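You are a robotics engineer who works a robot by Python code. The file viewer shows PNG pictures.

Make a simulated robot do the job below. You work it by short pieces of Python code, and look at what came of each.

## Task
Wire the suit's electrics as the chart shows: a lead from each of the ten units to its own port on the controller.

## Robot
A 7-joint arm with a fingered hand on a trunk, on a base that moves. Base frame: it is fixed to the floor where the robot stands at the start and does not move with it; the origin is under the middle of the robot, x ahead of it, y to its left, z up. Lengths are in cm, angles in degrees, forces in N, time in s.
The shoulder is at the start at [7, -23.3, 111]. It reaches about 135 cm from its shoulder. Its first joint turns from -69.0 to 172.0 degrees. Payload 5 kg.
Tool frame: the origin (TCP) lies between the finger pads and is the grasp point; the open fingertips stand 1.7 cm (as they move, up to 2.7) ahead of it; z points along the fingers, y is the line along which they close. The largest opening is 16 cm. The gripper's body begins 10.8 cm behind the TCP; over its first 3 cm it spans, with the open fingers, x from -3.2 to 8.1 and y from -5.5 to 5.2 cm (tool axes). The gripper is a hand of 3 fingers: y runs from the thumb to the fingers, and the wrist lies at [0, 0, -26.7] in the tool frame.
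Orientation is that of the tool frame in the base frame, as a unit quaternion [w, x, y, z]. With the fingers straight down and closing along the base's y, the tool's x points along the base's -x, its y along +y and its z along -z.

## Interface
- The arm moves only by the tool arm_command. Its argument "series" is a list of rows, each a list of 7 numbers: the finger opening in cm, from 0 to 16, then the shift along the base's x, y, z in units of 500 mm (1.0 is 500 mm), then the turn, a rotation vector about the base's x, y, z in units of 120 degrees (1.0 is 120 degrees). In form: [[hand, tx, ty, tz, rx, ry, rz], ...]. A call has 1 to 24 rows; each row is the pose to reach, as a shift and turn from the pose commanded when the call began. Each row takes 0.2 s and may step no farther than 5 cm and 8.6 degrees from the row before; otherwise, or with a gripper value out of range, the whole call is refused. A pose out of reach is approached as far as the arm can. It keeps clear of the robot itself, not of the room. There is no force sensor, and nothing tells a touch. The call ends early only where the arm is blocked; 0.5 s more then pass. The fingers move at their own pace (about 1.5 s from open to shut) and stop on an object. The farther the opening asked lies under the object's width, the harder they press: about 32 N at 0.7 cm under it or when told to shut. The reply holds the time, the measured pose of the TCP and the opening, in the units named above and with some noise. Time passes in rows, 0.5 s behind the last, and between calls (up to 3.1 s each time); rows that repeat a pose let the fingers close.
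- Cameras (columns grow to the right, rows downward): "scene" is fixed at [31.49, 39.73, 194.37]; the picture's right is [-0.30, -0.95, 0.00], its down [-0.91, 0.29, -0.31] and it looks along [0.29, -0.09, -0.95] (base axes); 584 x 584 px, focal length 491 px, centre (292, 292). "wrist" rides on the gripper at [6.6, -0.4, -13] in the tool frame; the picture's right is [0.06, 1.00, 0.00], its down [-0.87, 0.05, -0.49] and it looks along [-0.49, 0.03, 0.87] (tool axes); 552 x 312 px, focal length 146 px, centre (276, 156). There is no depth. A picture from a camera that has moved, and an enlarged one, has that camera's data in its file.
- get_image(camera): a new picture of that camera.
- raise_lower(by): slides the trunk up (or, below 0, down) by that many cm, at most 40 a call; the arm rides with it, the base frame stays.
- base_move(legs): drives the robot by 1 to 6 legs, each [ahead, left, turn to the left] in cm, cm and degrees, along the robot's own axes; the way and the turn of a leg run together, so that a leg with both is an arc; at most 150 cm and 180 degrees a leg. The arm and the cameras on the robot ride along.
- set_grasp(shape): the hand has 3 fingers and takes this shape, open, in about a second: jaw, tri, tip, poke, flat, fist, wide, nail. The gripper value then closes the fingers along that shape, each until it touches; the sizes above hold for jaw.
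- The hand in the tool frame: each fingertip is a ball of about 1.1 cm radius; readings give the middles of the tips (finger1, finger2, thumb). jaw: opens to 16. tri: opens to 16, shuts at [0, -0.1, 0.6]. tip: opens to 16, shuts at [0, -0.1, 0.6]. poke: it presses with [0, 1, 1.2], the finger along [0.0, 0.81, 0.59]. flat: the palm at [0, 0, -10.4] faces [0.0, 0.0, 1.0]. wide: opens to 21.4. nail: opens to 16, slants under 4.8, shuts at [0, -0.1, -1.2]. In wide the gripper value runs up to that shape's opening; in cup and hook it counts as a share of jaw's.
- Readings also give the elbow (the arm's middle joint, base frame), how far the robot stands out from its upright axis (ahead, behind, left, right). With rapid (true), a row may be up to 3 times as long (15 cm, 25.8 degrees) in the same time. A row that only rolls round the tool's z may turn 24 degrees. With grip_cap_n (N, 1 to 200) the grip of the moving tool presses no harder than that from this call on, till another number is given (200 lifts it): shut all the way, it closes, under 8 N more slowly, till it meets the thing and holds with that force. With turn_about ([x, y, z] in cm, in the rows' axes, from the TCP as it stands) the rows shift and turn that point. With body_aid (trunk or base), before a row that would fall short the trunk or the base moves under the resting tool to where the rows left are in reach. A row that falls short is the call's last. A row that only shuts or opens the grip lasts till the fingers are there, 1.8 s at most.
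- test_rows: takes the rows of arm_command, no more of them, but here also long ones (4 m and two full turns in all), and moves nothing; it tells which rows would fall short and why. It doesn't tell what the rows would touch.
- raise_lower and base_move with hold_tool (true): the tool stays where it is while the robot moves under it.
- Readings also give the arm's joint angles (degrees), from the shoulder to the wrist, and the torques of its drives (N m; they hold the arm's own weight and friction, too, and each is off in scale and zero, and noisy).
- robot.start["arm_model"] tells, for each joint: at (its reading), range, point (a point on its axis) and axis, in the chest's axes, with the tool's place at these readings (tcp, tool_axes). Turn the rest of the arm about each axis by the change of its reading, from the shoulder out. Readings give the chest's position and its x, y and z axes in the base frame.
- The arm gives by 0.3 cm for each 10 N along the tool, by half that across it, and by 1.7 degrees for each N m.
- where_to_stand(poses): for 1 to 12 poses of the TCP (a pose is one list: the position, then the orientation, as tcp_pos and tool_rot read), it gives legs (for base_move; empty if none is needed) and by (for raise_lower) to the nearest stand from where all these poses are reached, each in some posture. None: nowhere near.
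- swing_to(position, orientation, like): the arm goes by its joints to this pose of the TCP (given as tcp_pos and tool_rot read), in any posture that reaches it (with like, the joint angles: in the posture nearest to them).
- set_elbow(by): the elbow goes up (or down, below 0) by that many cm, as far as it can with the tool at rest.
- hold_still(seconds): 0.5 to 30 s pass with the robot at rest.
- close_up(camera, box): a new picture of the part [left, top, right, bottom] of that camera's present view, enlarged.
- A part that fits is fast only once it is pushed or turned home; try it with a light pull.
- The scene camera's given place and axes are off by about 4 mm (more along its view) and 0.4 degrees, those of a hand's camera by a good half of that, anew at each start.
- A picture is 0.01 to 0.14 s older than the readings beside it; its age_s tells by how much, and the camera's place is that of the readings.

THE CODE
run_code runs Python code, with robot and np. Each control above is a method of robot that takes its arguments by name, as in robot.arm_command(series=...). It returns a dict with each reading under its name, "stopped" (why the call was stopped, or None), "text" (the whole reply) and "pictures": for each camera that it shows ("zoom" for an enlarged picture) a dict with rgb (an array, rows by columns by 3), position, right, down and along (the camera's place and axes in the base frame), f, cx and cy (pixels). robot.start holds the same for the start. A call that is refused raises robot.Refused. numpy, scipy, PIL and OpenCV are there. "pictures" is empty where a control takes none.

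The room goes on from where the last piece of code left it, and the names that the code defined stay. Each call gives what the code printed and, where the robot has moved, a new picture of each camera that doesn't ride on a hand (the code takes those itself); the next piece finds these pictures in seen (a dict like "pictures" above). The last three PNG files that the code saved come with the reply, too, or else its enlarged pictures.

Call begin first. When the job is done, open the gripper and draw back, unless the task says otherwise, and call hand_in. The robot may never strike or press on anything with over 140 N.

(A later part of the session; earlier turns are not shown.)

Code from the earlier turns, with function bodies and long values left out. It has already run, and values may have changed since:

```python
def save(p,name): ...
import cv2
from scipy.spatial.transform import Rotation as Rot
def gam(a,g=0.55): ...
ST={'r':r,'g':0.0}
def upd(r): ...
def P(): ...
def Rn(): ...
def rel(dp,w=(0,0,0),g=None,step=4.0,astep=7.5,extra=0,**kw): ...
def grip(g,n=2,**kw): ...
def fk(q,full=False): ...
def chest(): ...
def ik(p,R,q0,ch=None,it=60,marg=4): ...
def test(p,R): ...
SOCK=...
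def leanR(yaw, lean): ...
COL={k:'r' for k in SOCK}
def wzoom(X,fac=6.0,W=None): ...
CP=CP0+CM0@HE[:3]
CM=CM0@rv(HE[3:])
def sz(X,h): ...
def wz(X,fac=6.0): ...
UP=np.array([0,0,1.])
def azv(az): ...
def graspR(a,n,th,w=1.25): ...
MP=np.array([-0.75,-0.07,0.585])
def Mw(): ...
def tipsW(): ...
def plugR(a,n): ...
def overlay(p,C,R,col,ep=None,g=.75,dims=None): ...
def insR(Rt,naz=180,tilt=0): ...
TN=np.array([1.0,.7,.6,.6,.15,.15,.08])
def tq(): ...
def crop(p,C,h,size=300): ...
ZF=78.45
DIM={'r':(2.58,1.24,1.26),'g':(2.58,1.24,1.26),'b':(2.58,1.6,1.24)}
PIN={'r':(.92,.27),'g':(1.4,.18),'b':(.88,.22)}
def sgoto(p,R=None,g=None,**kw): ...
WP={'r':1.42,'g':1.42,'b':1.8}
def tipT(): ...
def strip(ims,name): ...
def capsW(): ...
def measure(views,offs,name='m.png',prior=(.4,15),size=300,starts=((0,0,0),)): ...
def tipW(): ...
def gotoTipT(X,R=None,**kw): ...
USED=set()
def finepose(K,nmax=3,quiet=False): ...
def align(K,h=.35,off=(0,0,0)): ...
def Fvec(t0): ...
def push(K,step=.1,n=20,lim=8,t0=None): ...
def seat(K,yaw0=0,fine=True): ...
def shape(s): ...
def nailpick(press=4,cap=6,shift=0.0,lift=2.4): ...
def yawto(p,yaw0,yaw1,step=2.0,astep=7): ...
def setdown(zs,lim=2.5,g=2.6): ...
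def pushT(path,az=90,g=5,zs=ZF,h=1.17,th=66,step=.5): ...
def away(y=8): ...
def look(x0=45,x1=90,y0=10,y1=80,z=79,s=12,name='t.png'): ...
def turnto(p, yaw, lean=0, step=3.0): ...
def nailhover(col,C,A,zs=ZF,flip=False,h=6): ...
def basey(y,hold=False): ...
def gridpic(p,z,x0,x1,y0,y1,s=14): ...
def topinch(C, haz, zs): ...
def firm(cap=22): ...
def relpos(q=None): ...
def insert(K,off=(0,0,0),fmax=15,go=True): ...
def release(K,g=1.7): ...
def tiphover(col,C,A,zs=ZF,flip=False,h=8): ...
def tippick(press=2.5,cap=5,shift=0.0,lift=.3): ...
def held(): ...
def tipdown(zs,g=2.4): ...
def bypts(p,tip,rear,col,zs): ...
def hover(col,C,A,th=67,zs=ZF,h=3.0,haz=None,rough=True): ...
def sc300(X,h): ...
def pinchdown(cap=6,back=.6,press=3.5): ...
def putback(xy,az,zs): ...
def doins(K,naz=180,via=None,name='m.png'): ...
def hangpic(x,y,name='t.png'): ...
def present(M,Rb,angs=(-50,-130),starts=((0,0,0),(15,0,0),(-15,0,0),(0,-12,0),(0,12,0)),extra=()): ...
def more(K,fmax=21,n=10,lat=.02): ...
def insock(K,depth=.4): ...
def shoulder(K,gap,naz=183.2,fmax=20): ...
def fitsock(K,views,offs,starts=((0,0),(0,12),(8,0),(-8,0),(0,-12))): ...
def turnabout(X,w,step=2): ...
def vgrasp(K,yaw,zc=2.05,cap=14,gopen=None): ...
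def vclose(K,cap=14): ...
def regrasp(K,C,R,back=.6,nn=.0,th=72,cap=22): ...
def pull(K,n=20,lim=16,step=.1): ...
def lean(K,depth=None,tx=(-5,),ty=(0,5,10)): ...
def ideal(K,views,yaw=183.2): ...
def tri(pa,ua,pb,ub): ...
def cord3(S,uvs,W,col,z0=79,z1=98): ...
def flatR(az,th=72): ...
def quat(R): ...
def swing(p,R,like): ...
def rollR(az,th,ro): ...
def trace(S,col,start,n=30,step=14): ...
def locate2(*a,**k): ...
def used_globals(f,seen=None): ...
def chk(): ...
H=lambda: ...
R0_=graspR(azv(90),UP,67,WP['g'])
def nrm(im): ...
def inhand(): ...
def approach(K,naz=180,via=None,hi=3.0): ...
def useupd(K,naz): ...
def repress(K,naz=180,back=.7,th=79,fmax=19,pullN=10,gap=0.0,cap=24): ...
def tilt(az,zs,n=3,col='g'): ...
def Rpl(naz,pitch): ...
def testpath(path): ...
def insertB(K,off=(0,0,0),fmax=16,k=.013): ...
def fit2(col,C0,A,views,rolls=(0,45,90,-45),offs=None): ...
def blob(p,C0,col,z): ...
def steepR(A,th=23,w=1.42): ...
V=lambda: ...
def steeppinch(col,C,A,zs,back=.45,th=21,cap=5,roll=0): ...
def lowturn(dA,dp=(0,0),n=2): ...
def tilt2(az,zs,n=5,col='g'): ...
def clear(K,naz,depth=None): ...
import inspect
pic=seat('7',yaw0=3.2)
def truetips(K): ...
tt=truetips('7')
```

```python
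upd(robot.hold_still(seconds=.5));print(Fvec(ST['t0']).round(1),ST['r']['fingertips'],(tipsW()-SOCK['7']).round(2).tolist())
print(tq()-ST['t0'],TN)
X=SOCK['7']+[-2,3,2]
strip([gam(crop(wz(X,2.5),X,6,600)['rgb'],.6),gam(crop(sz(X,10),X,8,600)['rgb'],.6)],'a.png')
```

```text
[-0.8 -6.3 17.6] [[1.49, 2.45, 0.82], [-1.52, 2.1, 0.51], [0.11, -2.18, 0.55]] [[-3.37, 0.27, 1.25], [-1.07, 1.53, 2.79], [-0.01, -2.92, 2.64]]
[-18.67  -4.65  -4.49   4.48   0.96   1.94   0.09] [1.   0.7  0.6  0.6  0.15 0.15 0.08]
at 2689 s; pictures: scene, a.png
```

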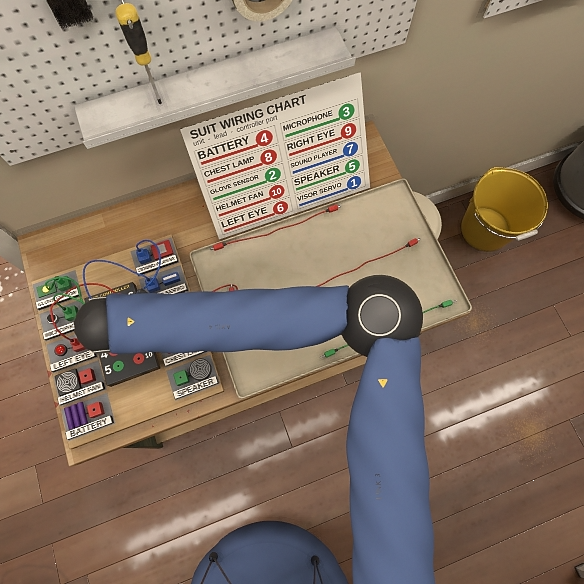

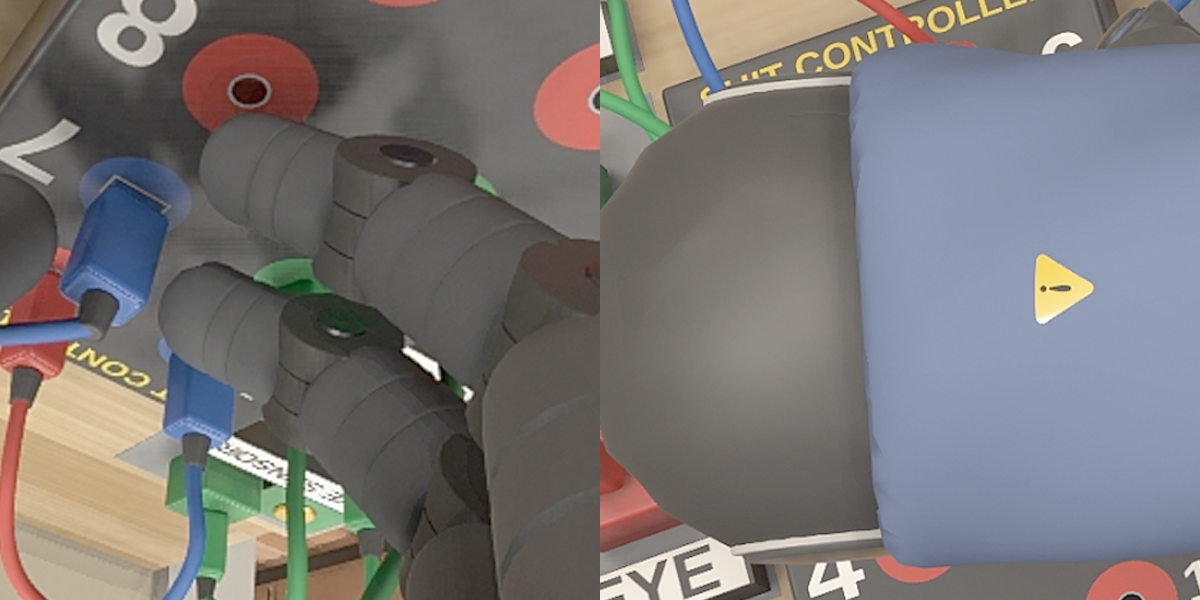

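```python
for i in range(4):
    rel([0,0,.2]);f=Fvec(ST['t0']);print((tipsW()-SOCK['7']).round(2).tolist(),ST['r']['fingertips'],f.round(1))
    if f[2]<2:break
tt=truetips('7');print(tt.round(2),tt[1:].mean(0))
strip([H(),seat('7',yaw0=3.2)],'a.png')
```

```text
[[-3.4, 0.34, 1.38], [-1.08, 1.56, 2.78], [-0.02, -2.89, 2.63]] [[1.42, 2.48, 0.69], [-1.52, 2.1, 0.51], [0.11, -2.18, 0.55]] [-2.5 -5.3 15.2]
[[-3.43, 0.45, 1.43], [-1.11, 1.73, 2.79], [-0.06, -2.73, 2.66]] [[1.44, 2.42, 0.66], [-1.52, 2.1, 0.51], [0.11, -2.18, 0.55]] [-1.9 -3.1  9.7]
[[-3.43, 0.43, 1.44], [-1.12, 1.72, 2.81], [-0.06, -2.73, 2.68]] [[1.44, 2.42, 0.66], [-1.52, 2.1, 0.51], [0.11, -2.18, 0.55]] [-2.5 -1.9  7.4]
[[-3.42, 0.38, 1.3], [-1.1, 1.77, 2.68], [-0.04, -2.68, 2.55]] [[1.51, 2.34, 0.65], [-1.52, 2.1, 0.51], [0.11, -2.18, 0.55]] [ 0.2  0.4 -0. ]
[[-3.37  0.37  1.42]
 [-1.04  1.76  2.81]
 [ 0.01 -2.7   2.68]] [-0.52 -0.47  2.74]
seat 7 gap 0.30 +- 0.03 xy [ 0.02 -0.05] tilt [-0.3  0.8]
at 2692 s; pictures: scene, a.png
```

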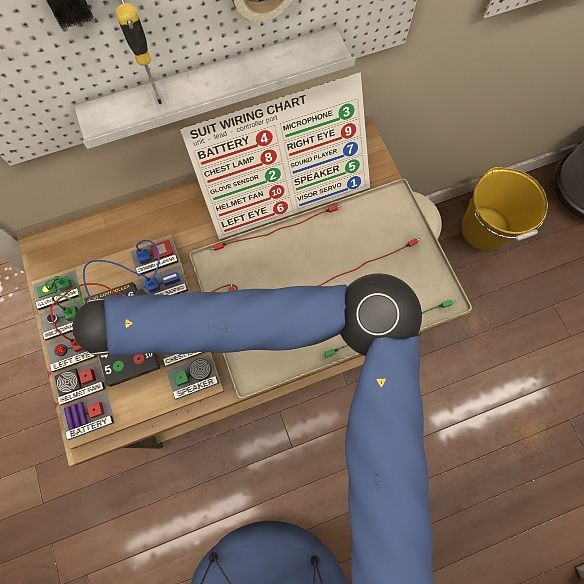

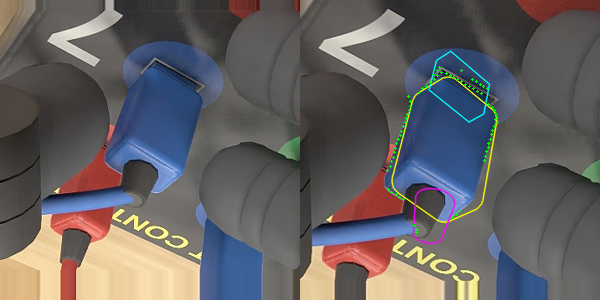

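```python
rel([.35,.42,-.1],step=.3);tt=truetips('7');print(tt.round(2),tt[1:].mean(0))
t0=tq();grip(0,4,grip_cap_n=8);print(Fvec(t0).round(1),ST['r']['fingertips']);grip(0,3,grip_cap_n=24);print(Fvec(t0).round(1),ST['r']['fingertips'])
tt=truetips('7');print(tt.round(2),tt[1:].mean(0))
strip([H()],'a.png')
```

```text
[[-2.95  0.52  1.28]
 [-0.7   2.1   2.63]
 [ 0.35 -2.36  2.5 ]] [-0.17 -0.13  2.56]
[ 0.7 -0.3 -0.4] [[1.42, 0.37, 0.5], [-1.53, 1.75, 0.62], [0.0, -1.46, 0.4]]
[ 0.6 -1.8  0.5] [[1.59, -0.12, 0.25], [-1.53, 1.75, 0.62], [0.01, -1.34, 0.43]]
[[-1.96 -1.48  1.89]
 [-0.46  1.79  2.57]
 [-0.06 -1.65  2.53]] [-0.26  0.07  2.55]
at 2696 s; pictures: scene, a.png
```

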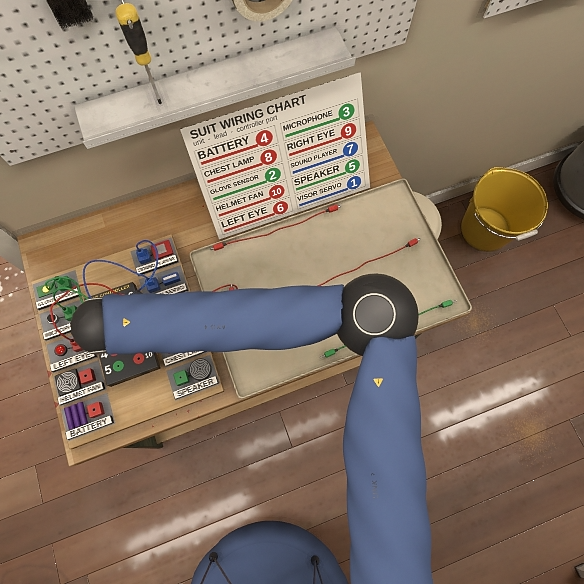

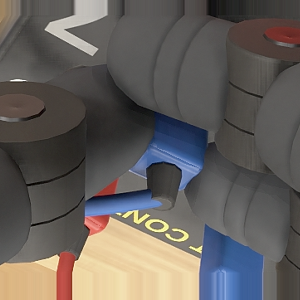

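```python
def pressdown(K,fmax=19,n=14,d=.1):
    rel([0,0,-.08]);t0=tq();lg=[]
    for i in range(n):
        rel([0,0,-d]);f=Fvec(t0);tw=tipsW()-SOCK[K];lg.append('%.2f:%.0f(%.0f,%.0f)'%(tw[1:,2].mean(),f[2],f[0],f[1]))
        if f[2]>fmax:break
    print(' '.join(lg),ST['r']['fingertips'],'Gz %.2f'%tw[0,2]);ST['t0']=t0;return len(lg)
n=pressdown('7');im=H()
rel([0,0,.1*n*.75]);print(Fvec(ST['t0']).round(1),truetips('7').round(2).tolist())
strip([im,H()],'a.png')
```

```text
2.56:-0(1,-1) 2.55:2(0,-1) 2.49:5(-1,-1) 2.47:6(0,-1) 2.44:9(-0,-1) 2.45:10(-1,0) 2.43:9(-1,0) 2.35:12(-1,-0) 2.34:13(-1,-1) 2.21:14(-1,-0) 2.16:14(-1,-1) 2.16:14(-1,-1) 2.08:17(-3,-2) 1.96:19(-3,-3) [[1.52, -0.17, 0.24], [-1.53, 1.75, 0.62], [-0.04, -1.24, 0.31]] Gz 1.27
[-1.  -2.4  1.8] [[-1.87, -1.37, 1.43], [-0.5, 1.88, 2.0], [-0.11, -1.44, 2.14]]
at 2702 s; pictures: scene, a.png
```

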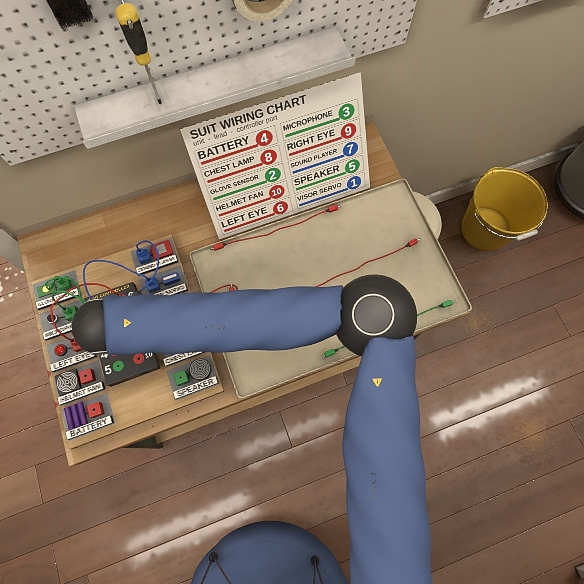

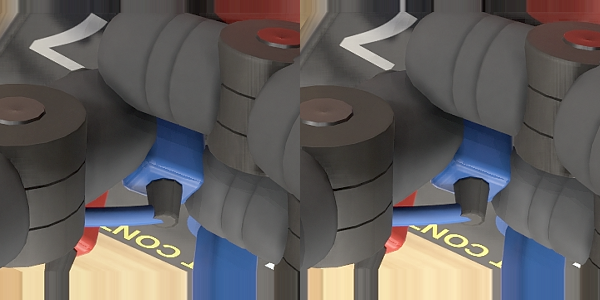

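```python
def openup(g,dz=.7):
    ST['g']=g;upd(robot.arm_command(series=[[g,0,0,dz*.4/50,0,0,0],[g,0,0,dz/50,0,0,0],[g,0,0,dz/50,0,0,0]]))
openup(2.0,.75);print(Fvec(ST['t0']).round(1),truetips('7').round(2).tolist(),ST['r']['fingertips'])
strip([H(),seat('7',yaw0=3.2)],'a.png')
```

```text
[ 0.5  1.8 -2. ] [[-2.83, 0.55, 1.77], [-0.69, 2.24, 2.94], [0.52, -2.23, 3.01]] [[1.5, 2.02, 0.57], [-1.46, 2.16, 0.58], [-0.02, -2.24, 0.51]]
seat 7 gap 0.25 +- 0.03 xy [-0.    0.01] tilt [ 0.1 -0.1]
at 2703 s; pictures: scene, a.png
```

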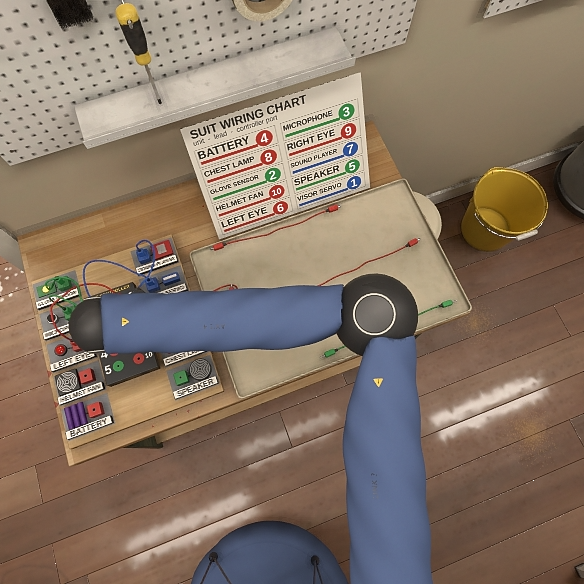

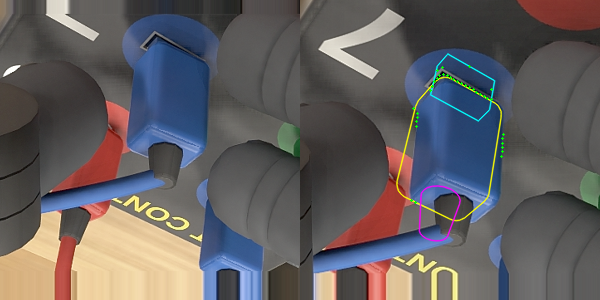

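```python
ims=[lean('7',depth=d,tx=(-5,0,5),ty=(5,10,15)) for d in (.6,.75)]
X=SOCK['7']+[0,0,1.2]
strip([gam(crop(wz(X,6),X,2.2,600)['rgb'],.6),np.vstack(ims)],'a.png')
```

```text
lean xy [-3.1  4.4] yaw 184.4 F [ 0.5  1.8 -2. ] [[-1.46, 2.16, 0.58], [-0.02, -2.24, 0.51]]
lean xy [1.4 7. ] yaw 190.1 F [ 0.5  1.8 -2. ] [[-1.46, 2.16, 0.58], [-0.02, -2.24, 0.51]]
at 2703 s; pictures: a.png
```

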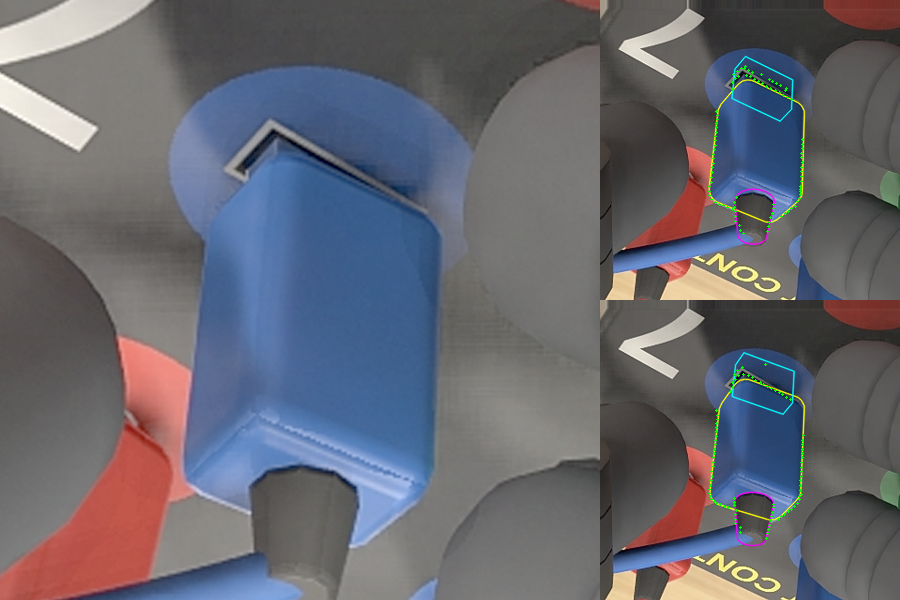

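```python
tt=truetips('7');mid=tt[1:].mean(0);print(mid)
rel([-0.02-mid[0],-0.2-mid[1],2.62-mid[2]],step=.3);tt=truetips('7');print(tt.round(2).tolist(),tt[1:].mean(0))
t0=tq();grip(0,4,grip_cap_n=10);print(Fvec(t0).round(1),ST['r']['fingertips']);grip(0,3,grip_cap_n=32);print(Fvec(t0).round(1),ST['r']['fingertips'])
tt=truetips('7');print(tt.round(2).tolist(),tt[1:].mean(0))
ST['t0']=t0
strip([H(),lean('7',depth=.6,tx=(0,),ty=(0,))],'a.png')
```

```text
[-0.09  0.    2.98]
[[-2.88, 0.38, 1.34], [-0.64, 1.99, 2.48], [0.43, -2.37, 2.59]] [-0.11 -0.19  2.54]
[ 1.4 -0.3 -1.3] [[1.48, 0.19, 0.4], [-1.54, 1.98, 0.61], [-0.01, -1.16, 0.36]]
[ 1.1 -1.9 -0.3] [[1.53, -0.05, 0.31], [-1.54, 1.98, 0.61], [-0.01, -0.95, 0.22]]
[[-1.89, -1.54, 1.77], [-0.55, 1.83, 2.48], [-0.31, -1.49, 2.6]] [-0.43  0.17  2.54]
lean xy [ 0.6 -1.6] yaw 185.0 F [ 1.1 -1.9 -0.3] [[-1.54, 1.98, 0.61], [-0.01, -0.95, 0.22]]
at 2707 s; pictures: scene, a.png
```

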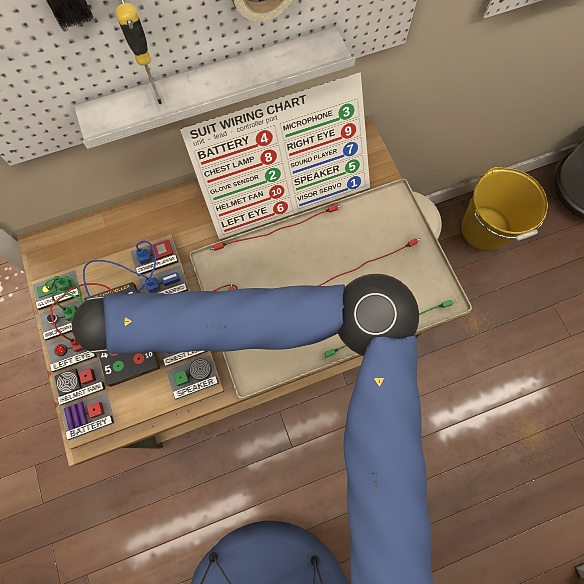

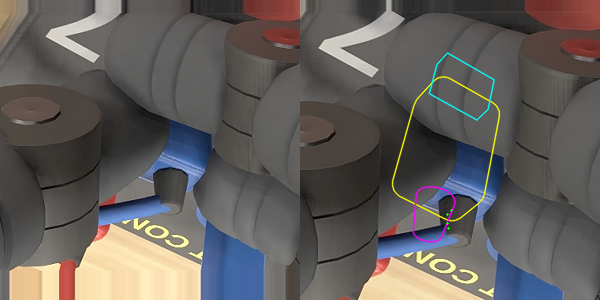

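```python
def upview(K,gap=0.28,yaw=183.2,size=400,h=2.2):
    col=COL[K];Pa,Ra=finepose(K,quiet=True);p=dict(wzoom(SOCK[K]+[0,0,2],6));p['position']=Pa+Ra@CP;p['right'],p['down'],p['along']=(Ra@CM).T
    q=crop(p,SOCK[K]+[0,0,2.0],h,size);q['rgb']=gam(q['rgb'],.7)
    return overlay(q,SOCK[K]+[0,0,DIM[col][0]/2+gap],plugR(-UP,azv(yaw)),col)
ims=[upview('7')]
for i in range(2):
    rel([0.05,-.22,0]);print(Fvec(ST['t0']).round(1),truetips('7').round(2).tolist(),ST['r']['fingertips']);ims.append(upview('7'))
strip(ims,'a.png')
```

```text
[ 1.   2.6 -1.1] [[-1.86, -1.73, 1.79], [-0.51, 1.64, 2.5], [-0.27, -1.68, 2.62]] [[1.53, -0.05, 0.31], [-1.54, 1.98, 0.61], [-0.01, -0.95, 0.22]]
[-0.3  3.7 -1.1] [[-1.81, -1.81, 1.81], [-0.47, 1.55, 2.52], [-0.23, -1.76, 2.63]] [[1.53, -0.05, 0.31], [-1.54, 1.98, 0.61], [-0.01, -0.95, 0.22]]
at 2709 s; pictures: scene, a.png
```

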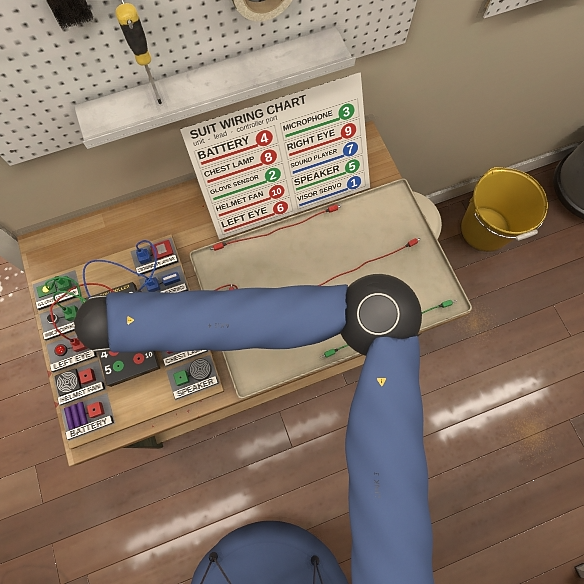

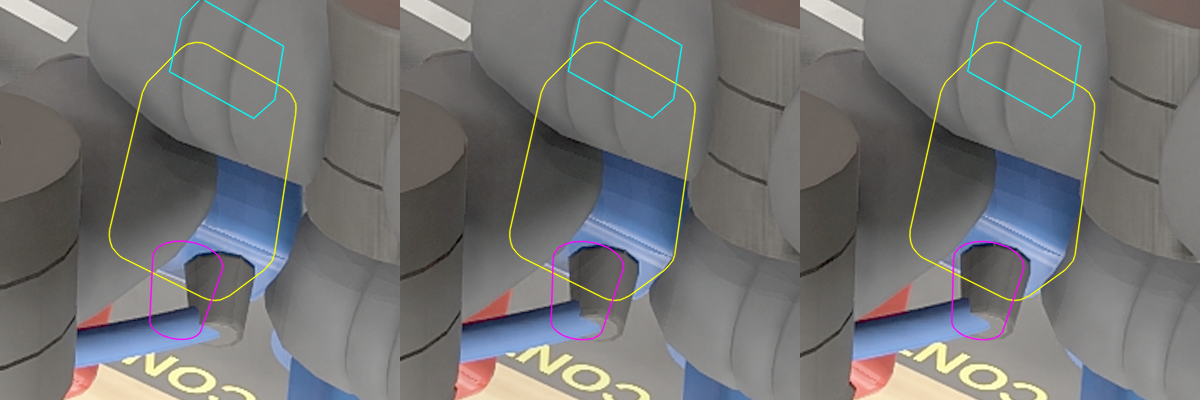

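```python
rel([0,0,-.08]);t0=tq();ST['t0']=t0;lg=[];ims=[];sh=0;fz=0
m0=(tipsW()[1:].mean(0)-SOCK['7'])
for i in range(15):
    m=(tipsW()[1:].mean(0)-SOCK['7']);ds=np.clip(-(m-m0)[:2]*.6,-.05,.05)
    rel([ds[0],ds[1],-.1]);f=Fvec(t0);tw=tipsW()-SOCK['7'];m=tw[1:].mean(0);lg.append('%.2f:%.0f(%.0f,%.0f|%.2f,%.2f)'%(m[2],f[2],f[0],f[1],m[0],m[1]))
    if i in (4,8):ims.append(upview('7',gap=.28))
    if f[2]>20 or tw[0,2]<1.25:break
n=i+1;ims.append(upview('7',gap=0));print(' '.join(lg),ST['r']['fingertips'],tw[0])
strip(ims,'a.png')
```

```text
2.49:2(-1,-1|-0.40,-0.16) 2.47:3(1,-0|-0.41,-0.14) 2.45:5(-1,-0|-0.42,-0.17) 2.54:6(0,-1|-0.47,-0.15) 2.47:10(-2,-1|-0.39,0.04) 2.32:8(-1,-0|-0.42,-0.08) 2.31:9(-2,-0|-0.42,-0.08) 2.29:9(-2,0|-0.42,-0.10) 2.11:8(-1,1|-0.36,-0.18) 2.08:12(-2,-1|-0.35,-0.17) 2.17:13(-1,-0|-0.31,-0.14) 2.15:16(0,-1|-0.35,-0.15) 2.14:16(-2,-2|-0.31,-0.14) 1.99:19(-0,-1|-0.45,-0.19) 1.97:22(-1,-3|-0.45,-0.17) [[1.53, -0.05, 0.31], [-1.54, 1.98, 0.61], [0.0, -0.86, 0.32]] [-1.9  -1.92  1.23]
at 2715 s; pictures: scene, a.png
```

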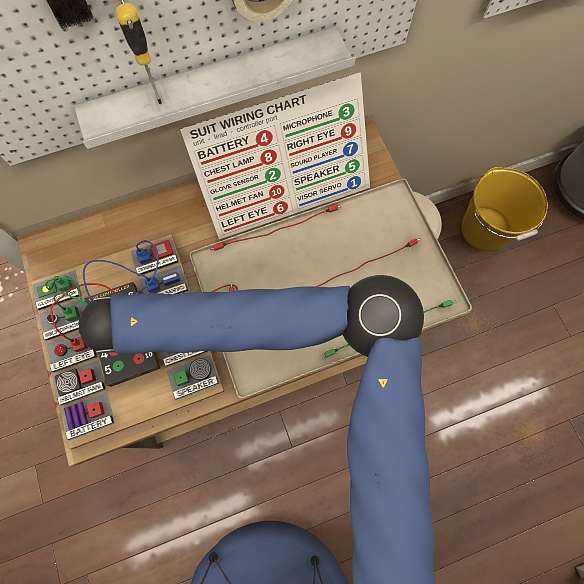

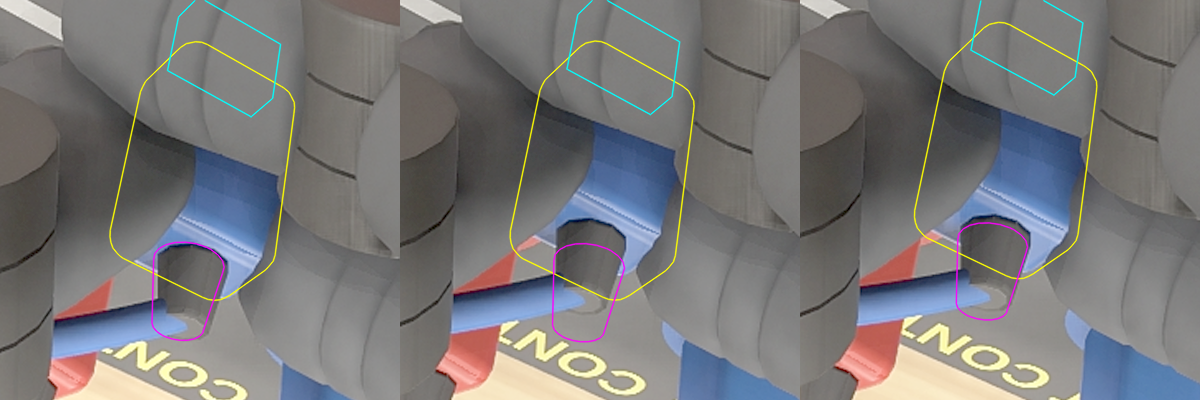

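```python
rel([0,.12,.95],step=.5);print(Fvec(ST['t0']).round(1),truetips('7').round(2).tolist())
im0=upview('7',gap=0)
openup(2.0,.8);print(Fvec(ST['t0']).round(1),truetips('7').round(2).tolist(),ST['r']['fingertips'])
pic=seat('7',yaw0=3.2)
strip([im0,upview('7',gap=0,h=2.8),cv2.resize(pic,(400,400))],'a.png')
```

```text
[ 1.7 -1.1  2.8] [[-1.81, -1.92, 1.39], [-0.47, 1.44, 2.11], [-0.24, -1.79, 2.12]]
[ 0.7 -3.3  0.9] [[-2.66, 0.0, 1.51], [-0.4, 1.61, 2.77], [0.61, -2.74, 2.85]] [[1.5, 1.98, 0.63], [-1.54, 1.98, 0.61], [-0.03, -2.22, 0.45]]
seat 7 gap -0.12 +- 0.03 xy [ 0.01 -0.02] tilt [-0.3  0.3]
at 2717 s; pictures: scene, a.png
```

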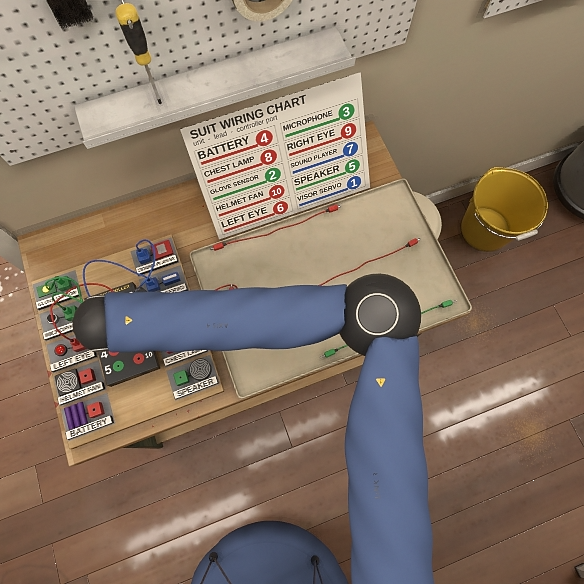

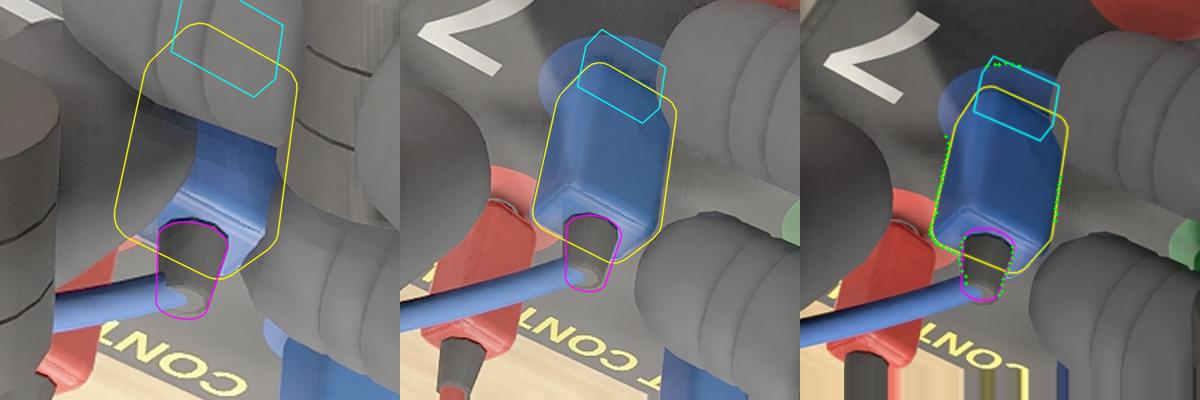

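```python
USED.add('7')
rel([-1.5,0.1,1.3],step=.7);rel([-2,0,3],step=1);rel([-2,0,6],g=4,step=2)
im1=gam(crop(wz(SOCK['7']+[3,0,2],2.5),SOCK['7']+[3,0,2],9,500)['rgb'],.7)
away(y=8)
print(ST['r']['joint angles'] if 'joint angles' in ST['r'] else ST['r'].keys())
save(sz(np.array([68,68,81.]),24),'b.png');save(sz(np.array([66,22,79.]),32),'c.png');strip([im1],'a.png')
```

```text
[135.1, 69.8, -118.9, 109.2, -82.7, 6.2, 37.6]
at 2725 s; pictures: scene, b.png, c.png, a.png
```

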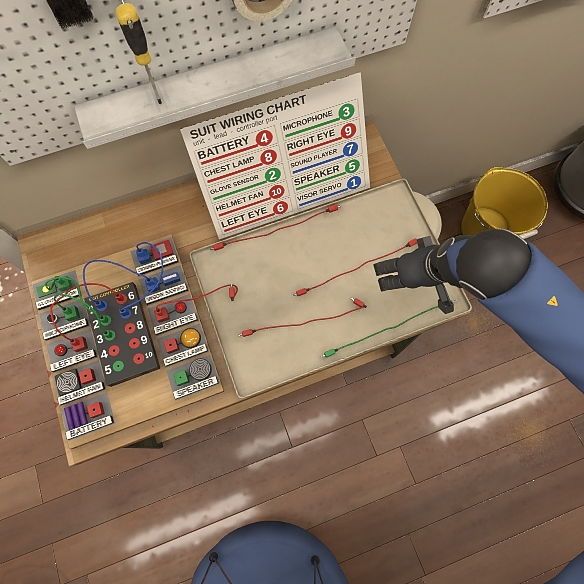

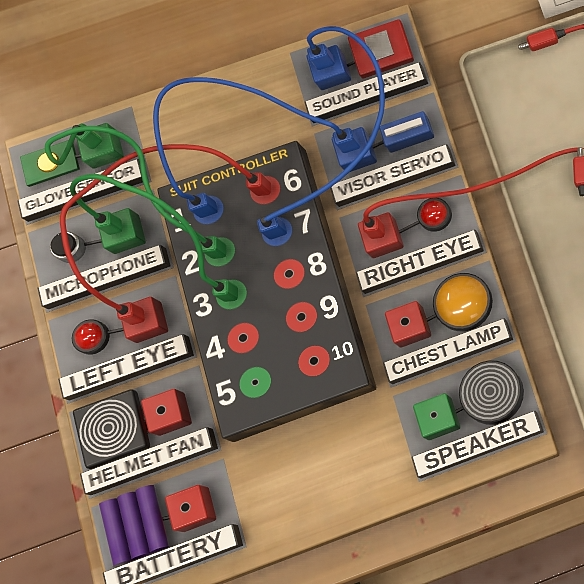

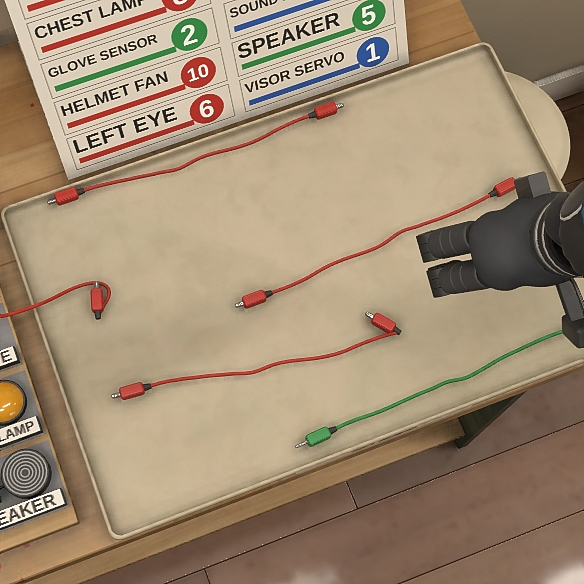

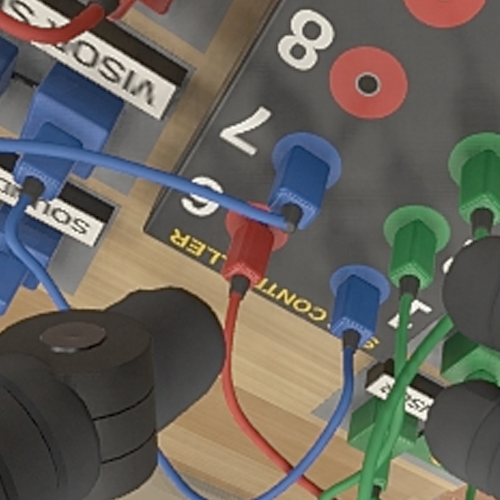

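```python
C,A=locate2('r',[60,42,79.1],90)
basey(40)
print(ST['r']['joint angles'],P())
topinch(C,A,ZF)
print(ST['r']['joint angles'])
C,A=hover('r',C,A,zs=ZF,rough=False)
strip([ST['loc'],gam(crop(ST['wide'],C,5,300)['rgb'],.75)],'a.png')
```

```text
plug r [60.28 41.77 79.11] az 88.1 roll 1 err 0.025
[135.1, 69.8, -118.9, 109.2, -82.7, 6.3, 37.6] [ 57.88 -13.76 102.11]
[86.5, 52.9, -96.1, 112.0, -19.7, 21.0, 137.7]
plug r [60.39 41.75 79.12] az 88.2 roll 2 err 0.043
at 2737 s; pictures: scene, a.png
```

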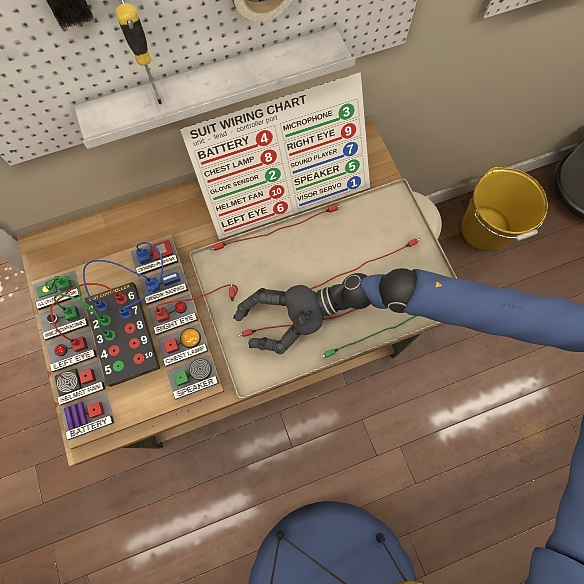

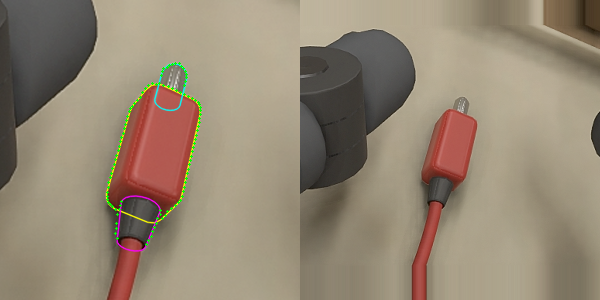

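```python
pinchdown(back=.6);a=H();firm();b=H();rel([0,-1,7]);
strip([ST['pre'],a,b,H()],'a.png')
```

```text
corr [-0.06  0.05] floor [(79.64, 2.4), (79.61, 3.7)] M [60.37 41.05 79.55] now [60.28 41.02 79.46] tips z [79.43 79.56] [[1.5, 0.86, 0.45], [-1.47, 1.46, 0.73], [-0.03, -1.44, 0.41]]
held [[1.51, 0.41, 0.35], [-1.47, 1.46, 0.73], [-0.01, -1.24, 0.32]]
at 2748 s; pictures: scene, a.png
```

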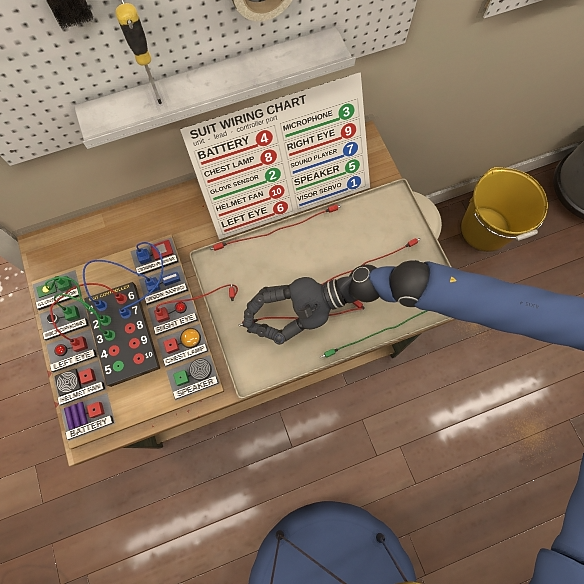

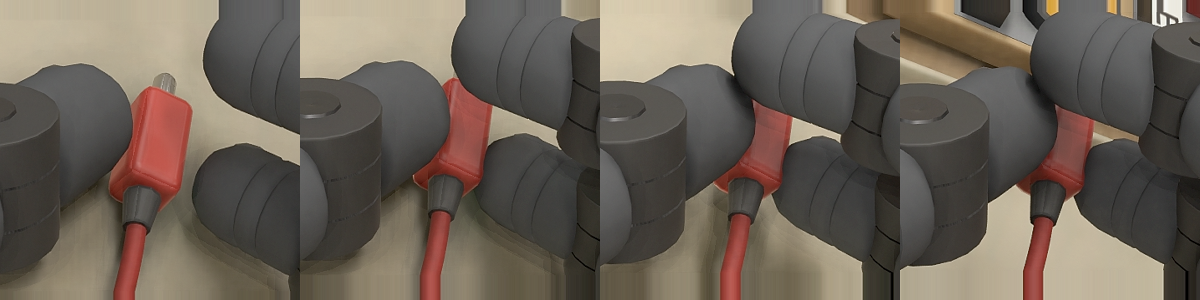

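```python
pics=present(np.array([60,42,93.]),R0_,angs=(-65,-125))
print(ST['r']['joint angles']);strip(pics,'a.png')
print(clear('chest',180),clear('chest',150),clear('chest',120))
```

```text
tip [0.04 0.33 3.41] moved [ 0.06 -0.    0.02] axis [0.38 0.1  0.92] turn [3. 0. 2.] offs [ 0.03  0.05 -0.06 -0.02  0.    0.  ] sd [0.03 0.02 0.04 3.29 0.39 0.67] 
 in plug frame (a,b,n): G [-0.08  0.93  2.47] F [-0.54 -1.37  0.26] T [-0.55  1.53  0.47]
[80.9, 56.1, -100.1, 122.5, 2.7, -2.0, 72.8]
{'reye': (np.float64(6.53), 4)} {'reye': (np.float64(5.76), 7)} {'reye': (np.float64(4.3), 5)}
at 2756 s; pictures: scene, a.png
```

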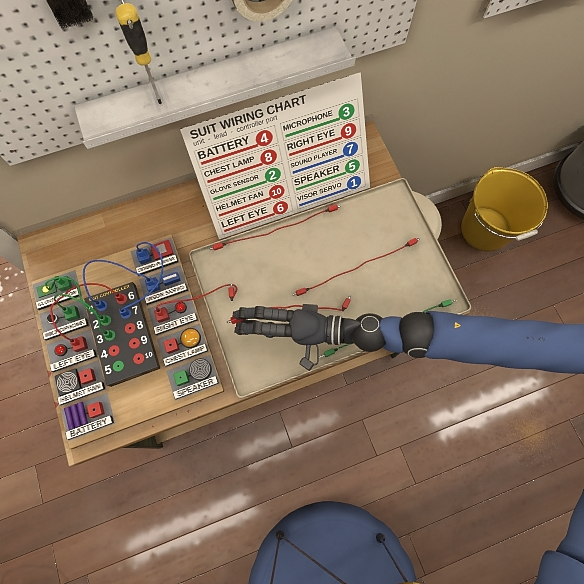

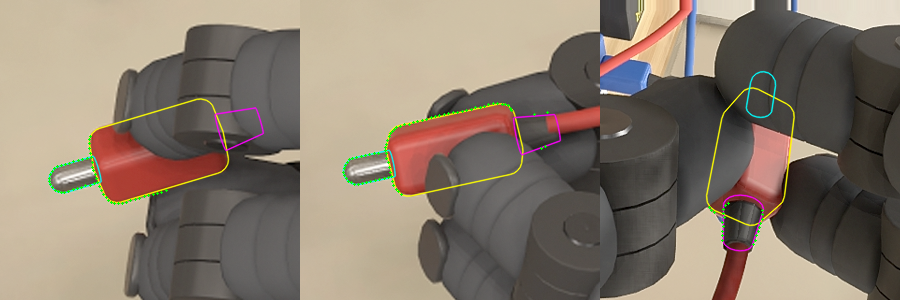

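```python
Ri=insR(ST['Rt'],180);print(test(np.array([61,50,90.])-Ri@tipT(),Ri)[:200]);print(test(SOCK['chest']-Ri@tipT(),Ri)[:200])
ims=approach('chest',180,via=np.array([61,48,90.]))
print(ST['r']['joint angles'],ST['r']['chest position']);strip(ims,'a.png')
```

```text
every row is in reach
fingertips at the last pose, as now bent (base frame): [[58.7, 49.0, 92.2], [60.8, 51.4, 92.8], [60.6, 48.5, 92.9]]
every row is in reach
fingertips at the last pose, as now bent (base frame): [[59.9, 58.5, 84.4], [62.0, 60.9, 84.9], [61.8, 57.9, 85.0]]
in-hand change [ 0.3 -0.7 -1.5] tip [ 0.01 -0.07  0.04]
[113.7, 4.5, -112.5, 103.6, -62.7, -4.8, 70.8] [-14.53, 40.1, 114.85]
at 2763 s; pictures: scene, a.png
```

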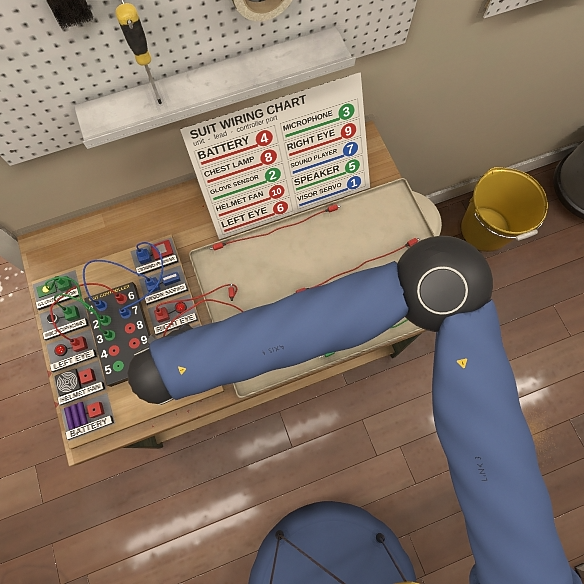

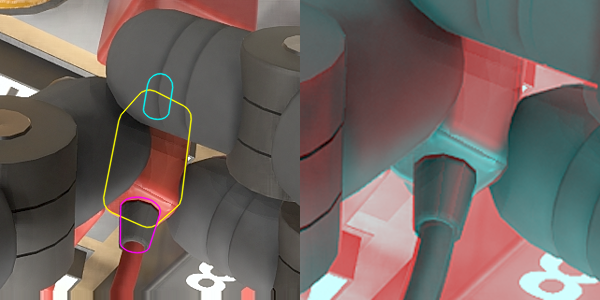

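```python
s=insert('chest')
strip([ST['ins'],upview('chest',gap=0,yaw=180,size=300)],'a.png')
```

```text
fine ['spk'] [-0.   -0.02 -0.01] cost 0.1
 err [ 0.08  0.24 -0.68]
 fine ['spk'] [ 0.07 -0.    0.02] cost 0.7
 err [-0.03 -0.06  0.15]
-0.40:2 -0.08:1 -0.05:1 0.14:1 0.18:3 0.23:3 0.20:4 0.24:5 0.37:5 (s0.11) 0.42:5 0.57:7 (s0.11) 0.61:10 (s0.13) 0.69:9 (s0.15) 0.74:11 (s0.15) 0.90:10 (s0.14) 1.03:8 1.01:8 (s0.15) 1.01:10 (s0.15) 1.03:13 (s0.15) 1.05:16 (s0.17) | home F [-4.6 -3.1 16.3] [[1.48, -0.02, 0.28], [-1.44, 1.39, 0.71], [0.01, -0.98, 0.27]]
at 2774 s; pictures: scene, a.png
```

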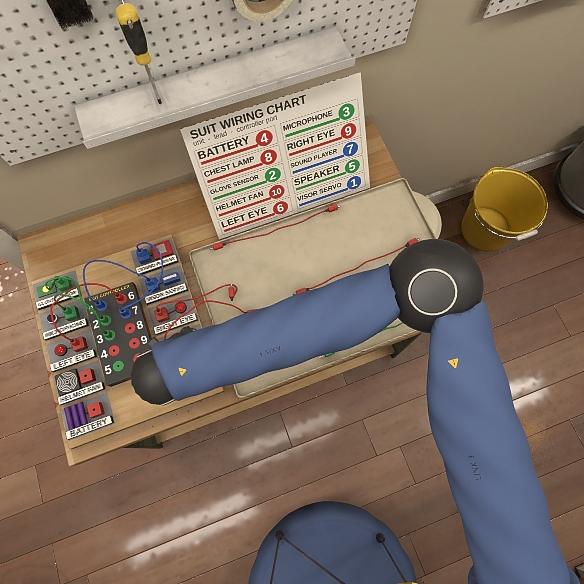

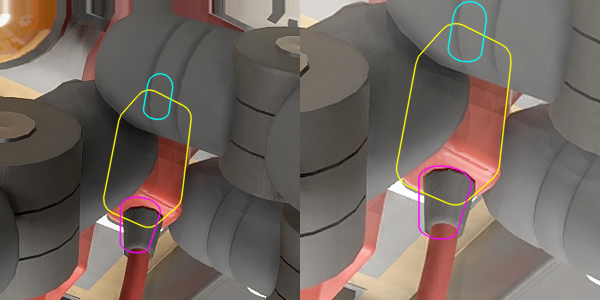

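```python
rel([0,0,.35]);pic=release('chest');strip([pic],'a.png')
sgoto([50,48,104],leanR(180,20));
away(y=5)
save(sz(np.array([65,48,80.]),20),'b.png')
```

```text
seat chest gap -0.00 +- 0.03 xy [-0.01  0.02] tilt [ 0.4 -0.7]
at 2784 s; pictures: scene, a.png, b.png
```

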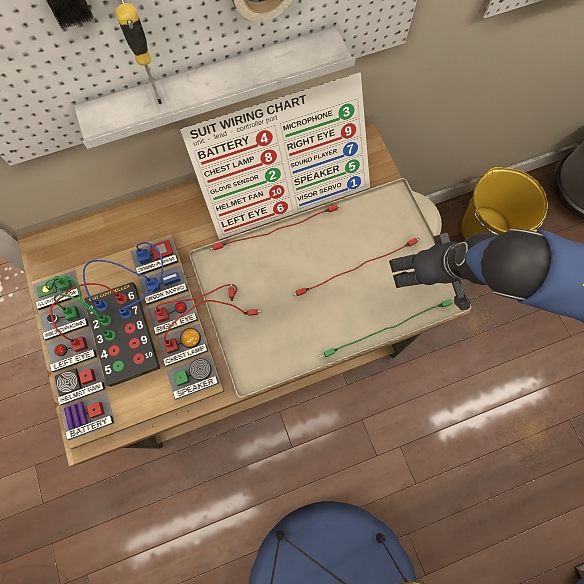

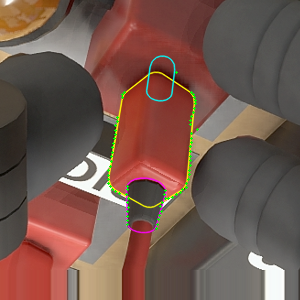

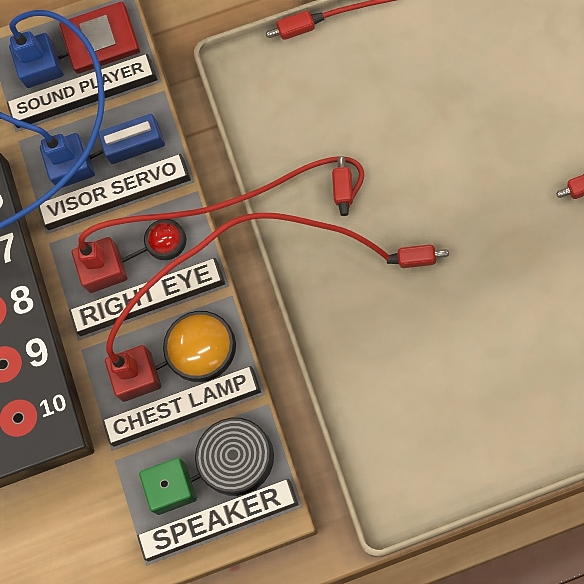

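```python
print([(j['range']) for j in robot.start['arm_model']['joints']] if 'joints' in robot.start['arm_model'] else robot.start['arm_model'].keys())
CY,AY=locate2('r',[64.3,38.6,79.1],260);a=ST['loc']
CE,AE=locate2('r',[71,43,79.1],-20);b=ST['loc']
def tpath(poses):
    rows=[];
    for M,R in poses:
        p=np.array(M)-R@MP;rows.append([ST['g']]+list(map(float,(p-P())/50))+list(map(float,Rot.from_matrix(R@Rn().T).as_rotvec(degrees=True)/120)))
    return robot.test_rows(series=rows)['text'][:330]
M=np.array([64,38,79.6])
base=[(M+[0,0,12],leanR(220,0)),(M+[0,0,8],graspR(azv(260),UP,21,1.42)),(M,graspR(azv(260),UP,21,1.42))]
print(tpath(base))
for az in (320,340,360,380):
    print(az,tpath(base+[(M,graspR(azv(300),UP,21,1.42)),(M,graspR(azv(az),UP,21,1.42)),(M,graspR(azv(az),UP,45,1.42)),(M,graspR(azv(az),UP,67,1.42))]))
strip([a,b],'a.png')
```

```text
dict_keys(['at', 'range', 'point', 'axis', 'slides', 'tcp', 'tool_axes'])
plug r [64.8  39.18 79.08] az -101.2 roll -0 err 0.022
plug r [71.22 42.7  79.11] az -12.3 roll -2 err 0.039
every row is in reach
fingertips at the last pose, as now bent (base frame): [[61.7, 35.3, 80.9], [61.0, 38.1, 79.9], [67.3, 38.1, 79.4]]
320 every row is in reach
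fingertips at the last pose, as now bent (base frame): [[63.9, 35.8, 82.8], [62.3, 35.6, 80.3], [66.0, 40.7, 79.1]]
340 would fall short: row 5, 6, 7 (row 5: joint 5, 7 at its end (1 is at the shoulder); short by 0.1 cm and 84.0 degrees; another posture of the arm reaches the last pose; with body_aid the robot looks for a place from which the rows are in reach)
fingertips at the last pose, as now bent (base frame): [[64.7, 35.8, 82.8], [63.3, 35.
360 would fall short: row 5, 6, 7 (row 5: joint 5, 7 at its end (1 is at the shoulder); short by 0.2 cm and 60.0 degrees; another posture of the arm reaches the last pose; with body_aid the robot looks for a place from which the rows are in reach)
fingertips at the last pose, as now bent (base frame): [[65.5, 36.2, 82.8], [64.3, 35.
380 would fall short: row 5, 6, 7 (row 5: joint 5, 7 at its end (1 is at the shoulder); short by 0.2 cm and 37.0 degrees; another posture of the arm reaches the last pose; with body_aid the robot looks for a place from which the rows are in reach)
fingertips at the last pose, as now bent (base frame): [[66.0, 36.8, 82.8], [65.4, 35.
at 2784 s; pictures: scene, a.png
```

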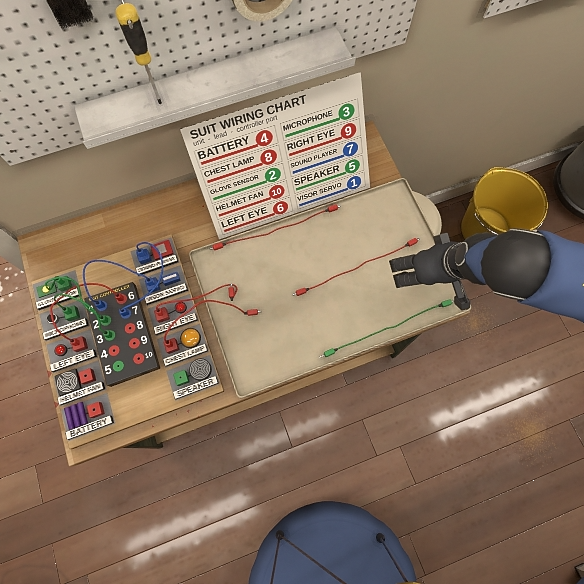

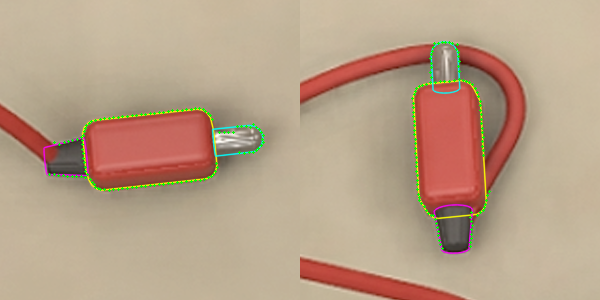

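```python
def ikpath(poses,q0=None,ch=None,show=True):
    q=np.array(ST['r']['joint angles'] if q0 is None else q0,float);out=[]
    for M,R in poses:
        q,e=ik(np.array(M)-R@MP,R,q,ch=ch,it=80);out.append((q,e))
        if show:
            c,C=ch if ch is not None else chest();pts=c+fk(q,True)[2]@C.T
            print(q.round(0),'e %.3f'%e,'elbow',pts[3].round(0),'wrist',pts[5].round(0))
    return out
M=np.array([64.8,39.2,79.6])
pp=[(M+[0,0,12],leanR(220,0))]+[(M,graspR(azv(a),UP,21,1.42)) for a in (260,290,320,350)]+[(M,graspR(azv(350),UP,t,1.42)) for t in (35,50,67)]
o=ikpath(pp)
print()
pp=[(M+[0,0,12],leanR(220,0))]+[(M,graspR(azv(a),UP,21,1.42)) for a in (260,210,170,130,90)]+[(M,graspR(azv(90),UP,t,1.42)) for t in (35,50,67)]
o=ikpath(pp)
```

```text
[ 121.   16. -122.   95.  -65.   28.   37.] e 0.000 elbow [ 40.   5. 141.] wrist [ 64.  39. 119.]
[ 118.   -6. -142.   83.  -63.   38.  -28.] e 0.000 elbow [ 42.  25. 138.] wrist [ 68.  48. 105.]
[ 122.   -6. -143.   92.  -56.   27.  -48.] e 0.000 elbow [ 41.  26. 142.] wrist [ 63.  48. 105.]
[ 125.   -4. -143.  100.  -50.   14.  -70.] e 0.000 elbow [ 40.  23. 144.] wrist [ 59.  46. 105.]
[ 126.    2. -143.  107.  -42.    3.  -98.] e 0.000 elbow [ 39.  18. 145.] wrist [ 56.  42. 105.]
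[ 126.   -2. -143.  113.  -47.  -14.  -89.] e 0.000 elbow [ 39.  21. 145.] wrist [ 50.  43. 102.]
[ 123.   -7. -143.  116.  -59.  -30.  -75.] e 0.000 elbow [ 40.  27. 142.] wrist [45. 44. 98.]
[ 115.  -12. -143.  116.  -80.  -43.  -56.] e 0.045 elbow [ 42.  31. 135.] wrist [41. 45. 92.]

[ 121.   16. -122.   95.  -65.   28.   37.] e 0.000 elbow [ 40.   5. 141.] wrist [ 64.  39. 119.]
[ 118.   -6. -142.   83.  -63.   38.  -28.] e 0.000 elbow [ 42.  25. 138.] wrist [ 68.  48. 105.]
[ 111.    2. -133.   75.  -72.   46.    8.] e 0.000 elbow [ 45.  18. 133.] wrist [ 73.  42. 105.]
[ 105.   14. -119.   78.  -72.   41.   47.] e 0.000 elbow [ 46.   6. 128.] wrist [ 73.  36. 105.]
[  99.   26. -106.   88.  -67.   27.   91.] e 0.000 elbow [ 44.  -4. 122.] wrist [ 69.  31. 105.]
[ 95.  33. -98.  99. -63.   8. 134.] e 0.000 elbow [ 41. -10. 118.] wrist [ 63.  30. 105.]
[ 89.  40. -94. 101. -53.  12. 130.] e 0.000 elbow [ 38. -16. 114.] wrist [ 63.  24. 102.]
[ 81.  45. -90. 101. -41.  18. 126.] e 0.000 elbow [ 34. -20. 108.] wrist [63. 19. 98.]
[ 72.  49. -86.  99. -27.  27. 124.] e 0.000 elbow [ 30. -23. 102.] wrist [63. 14. 91.]
at 2784 s; pictures: none, as the robot has not moved
```

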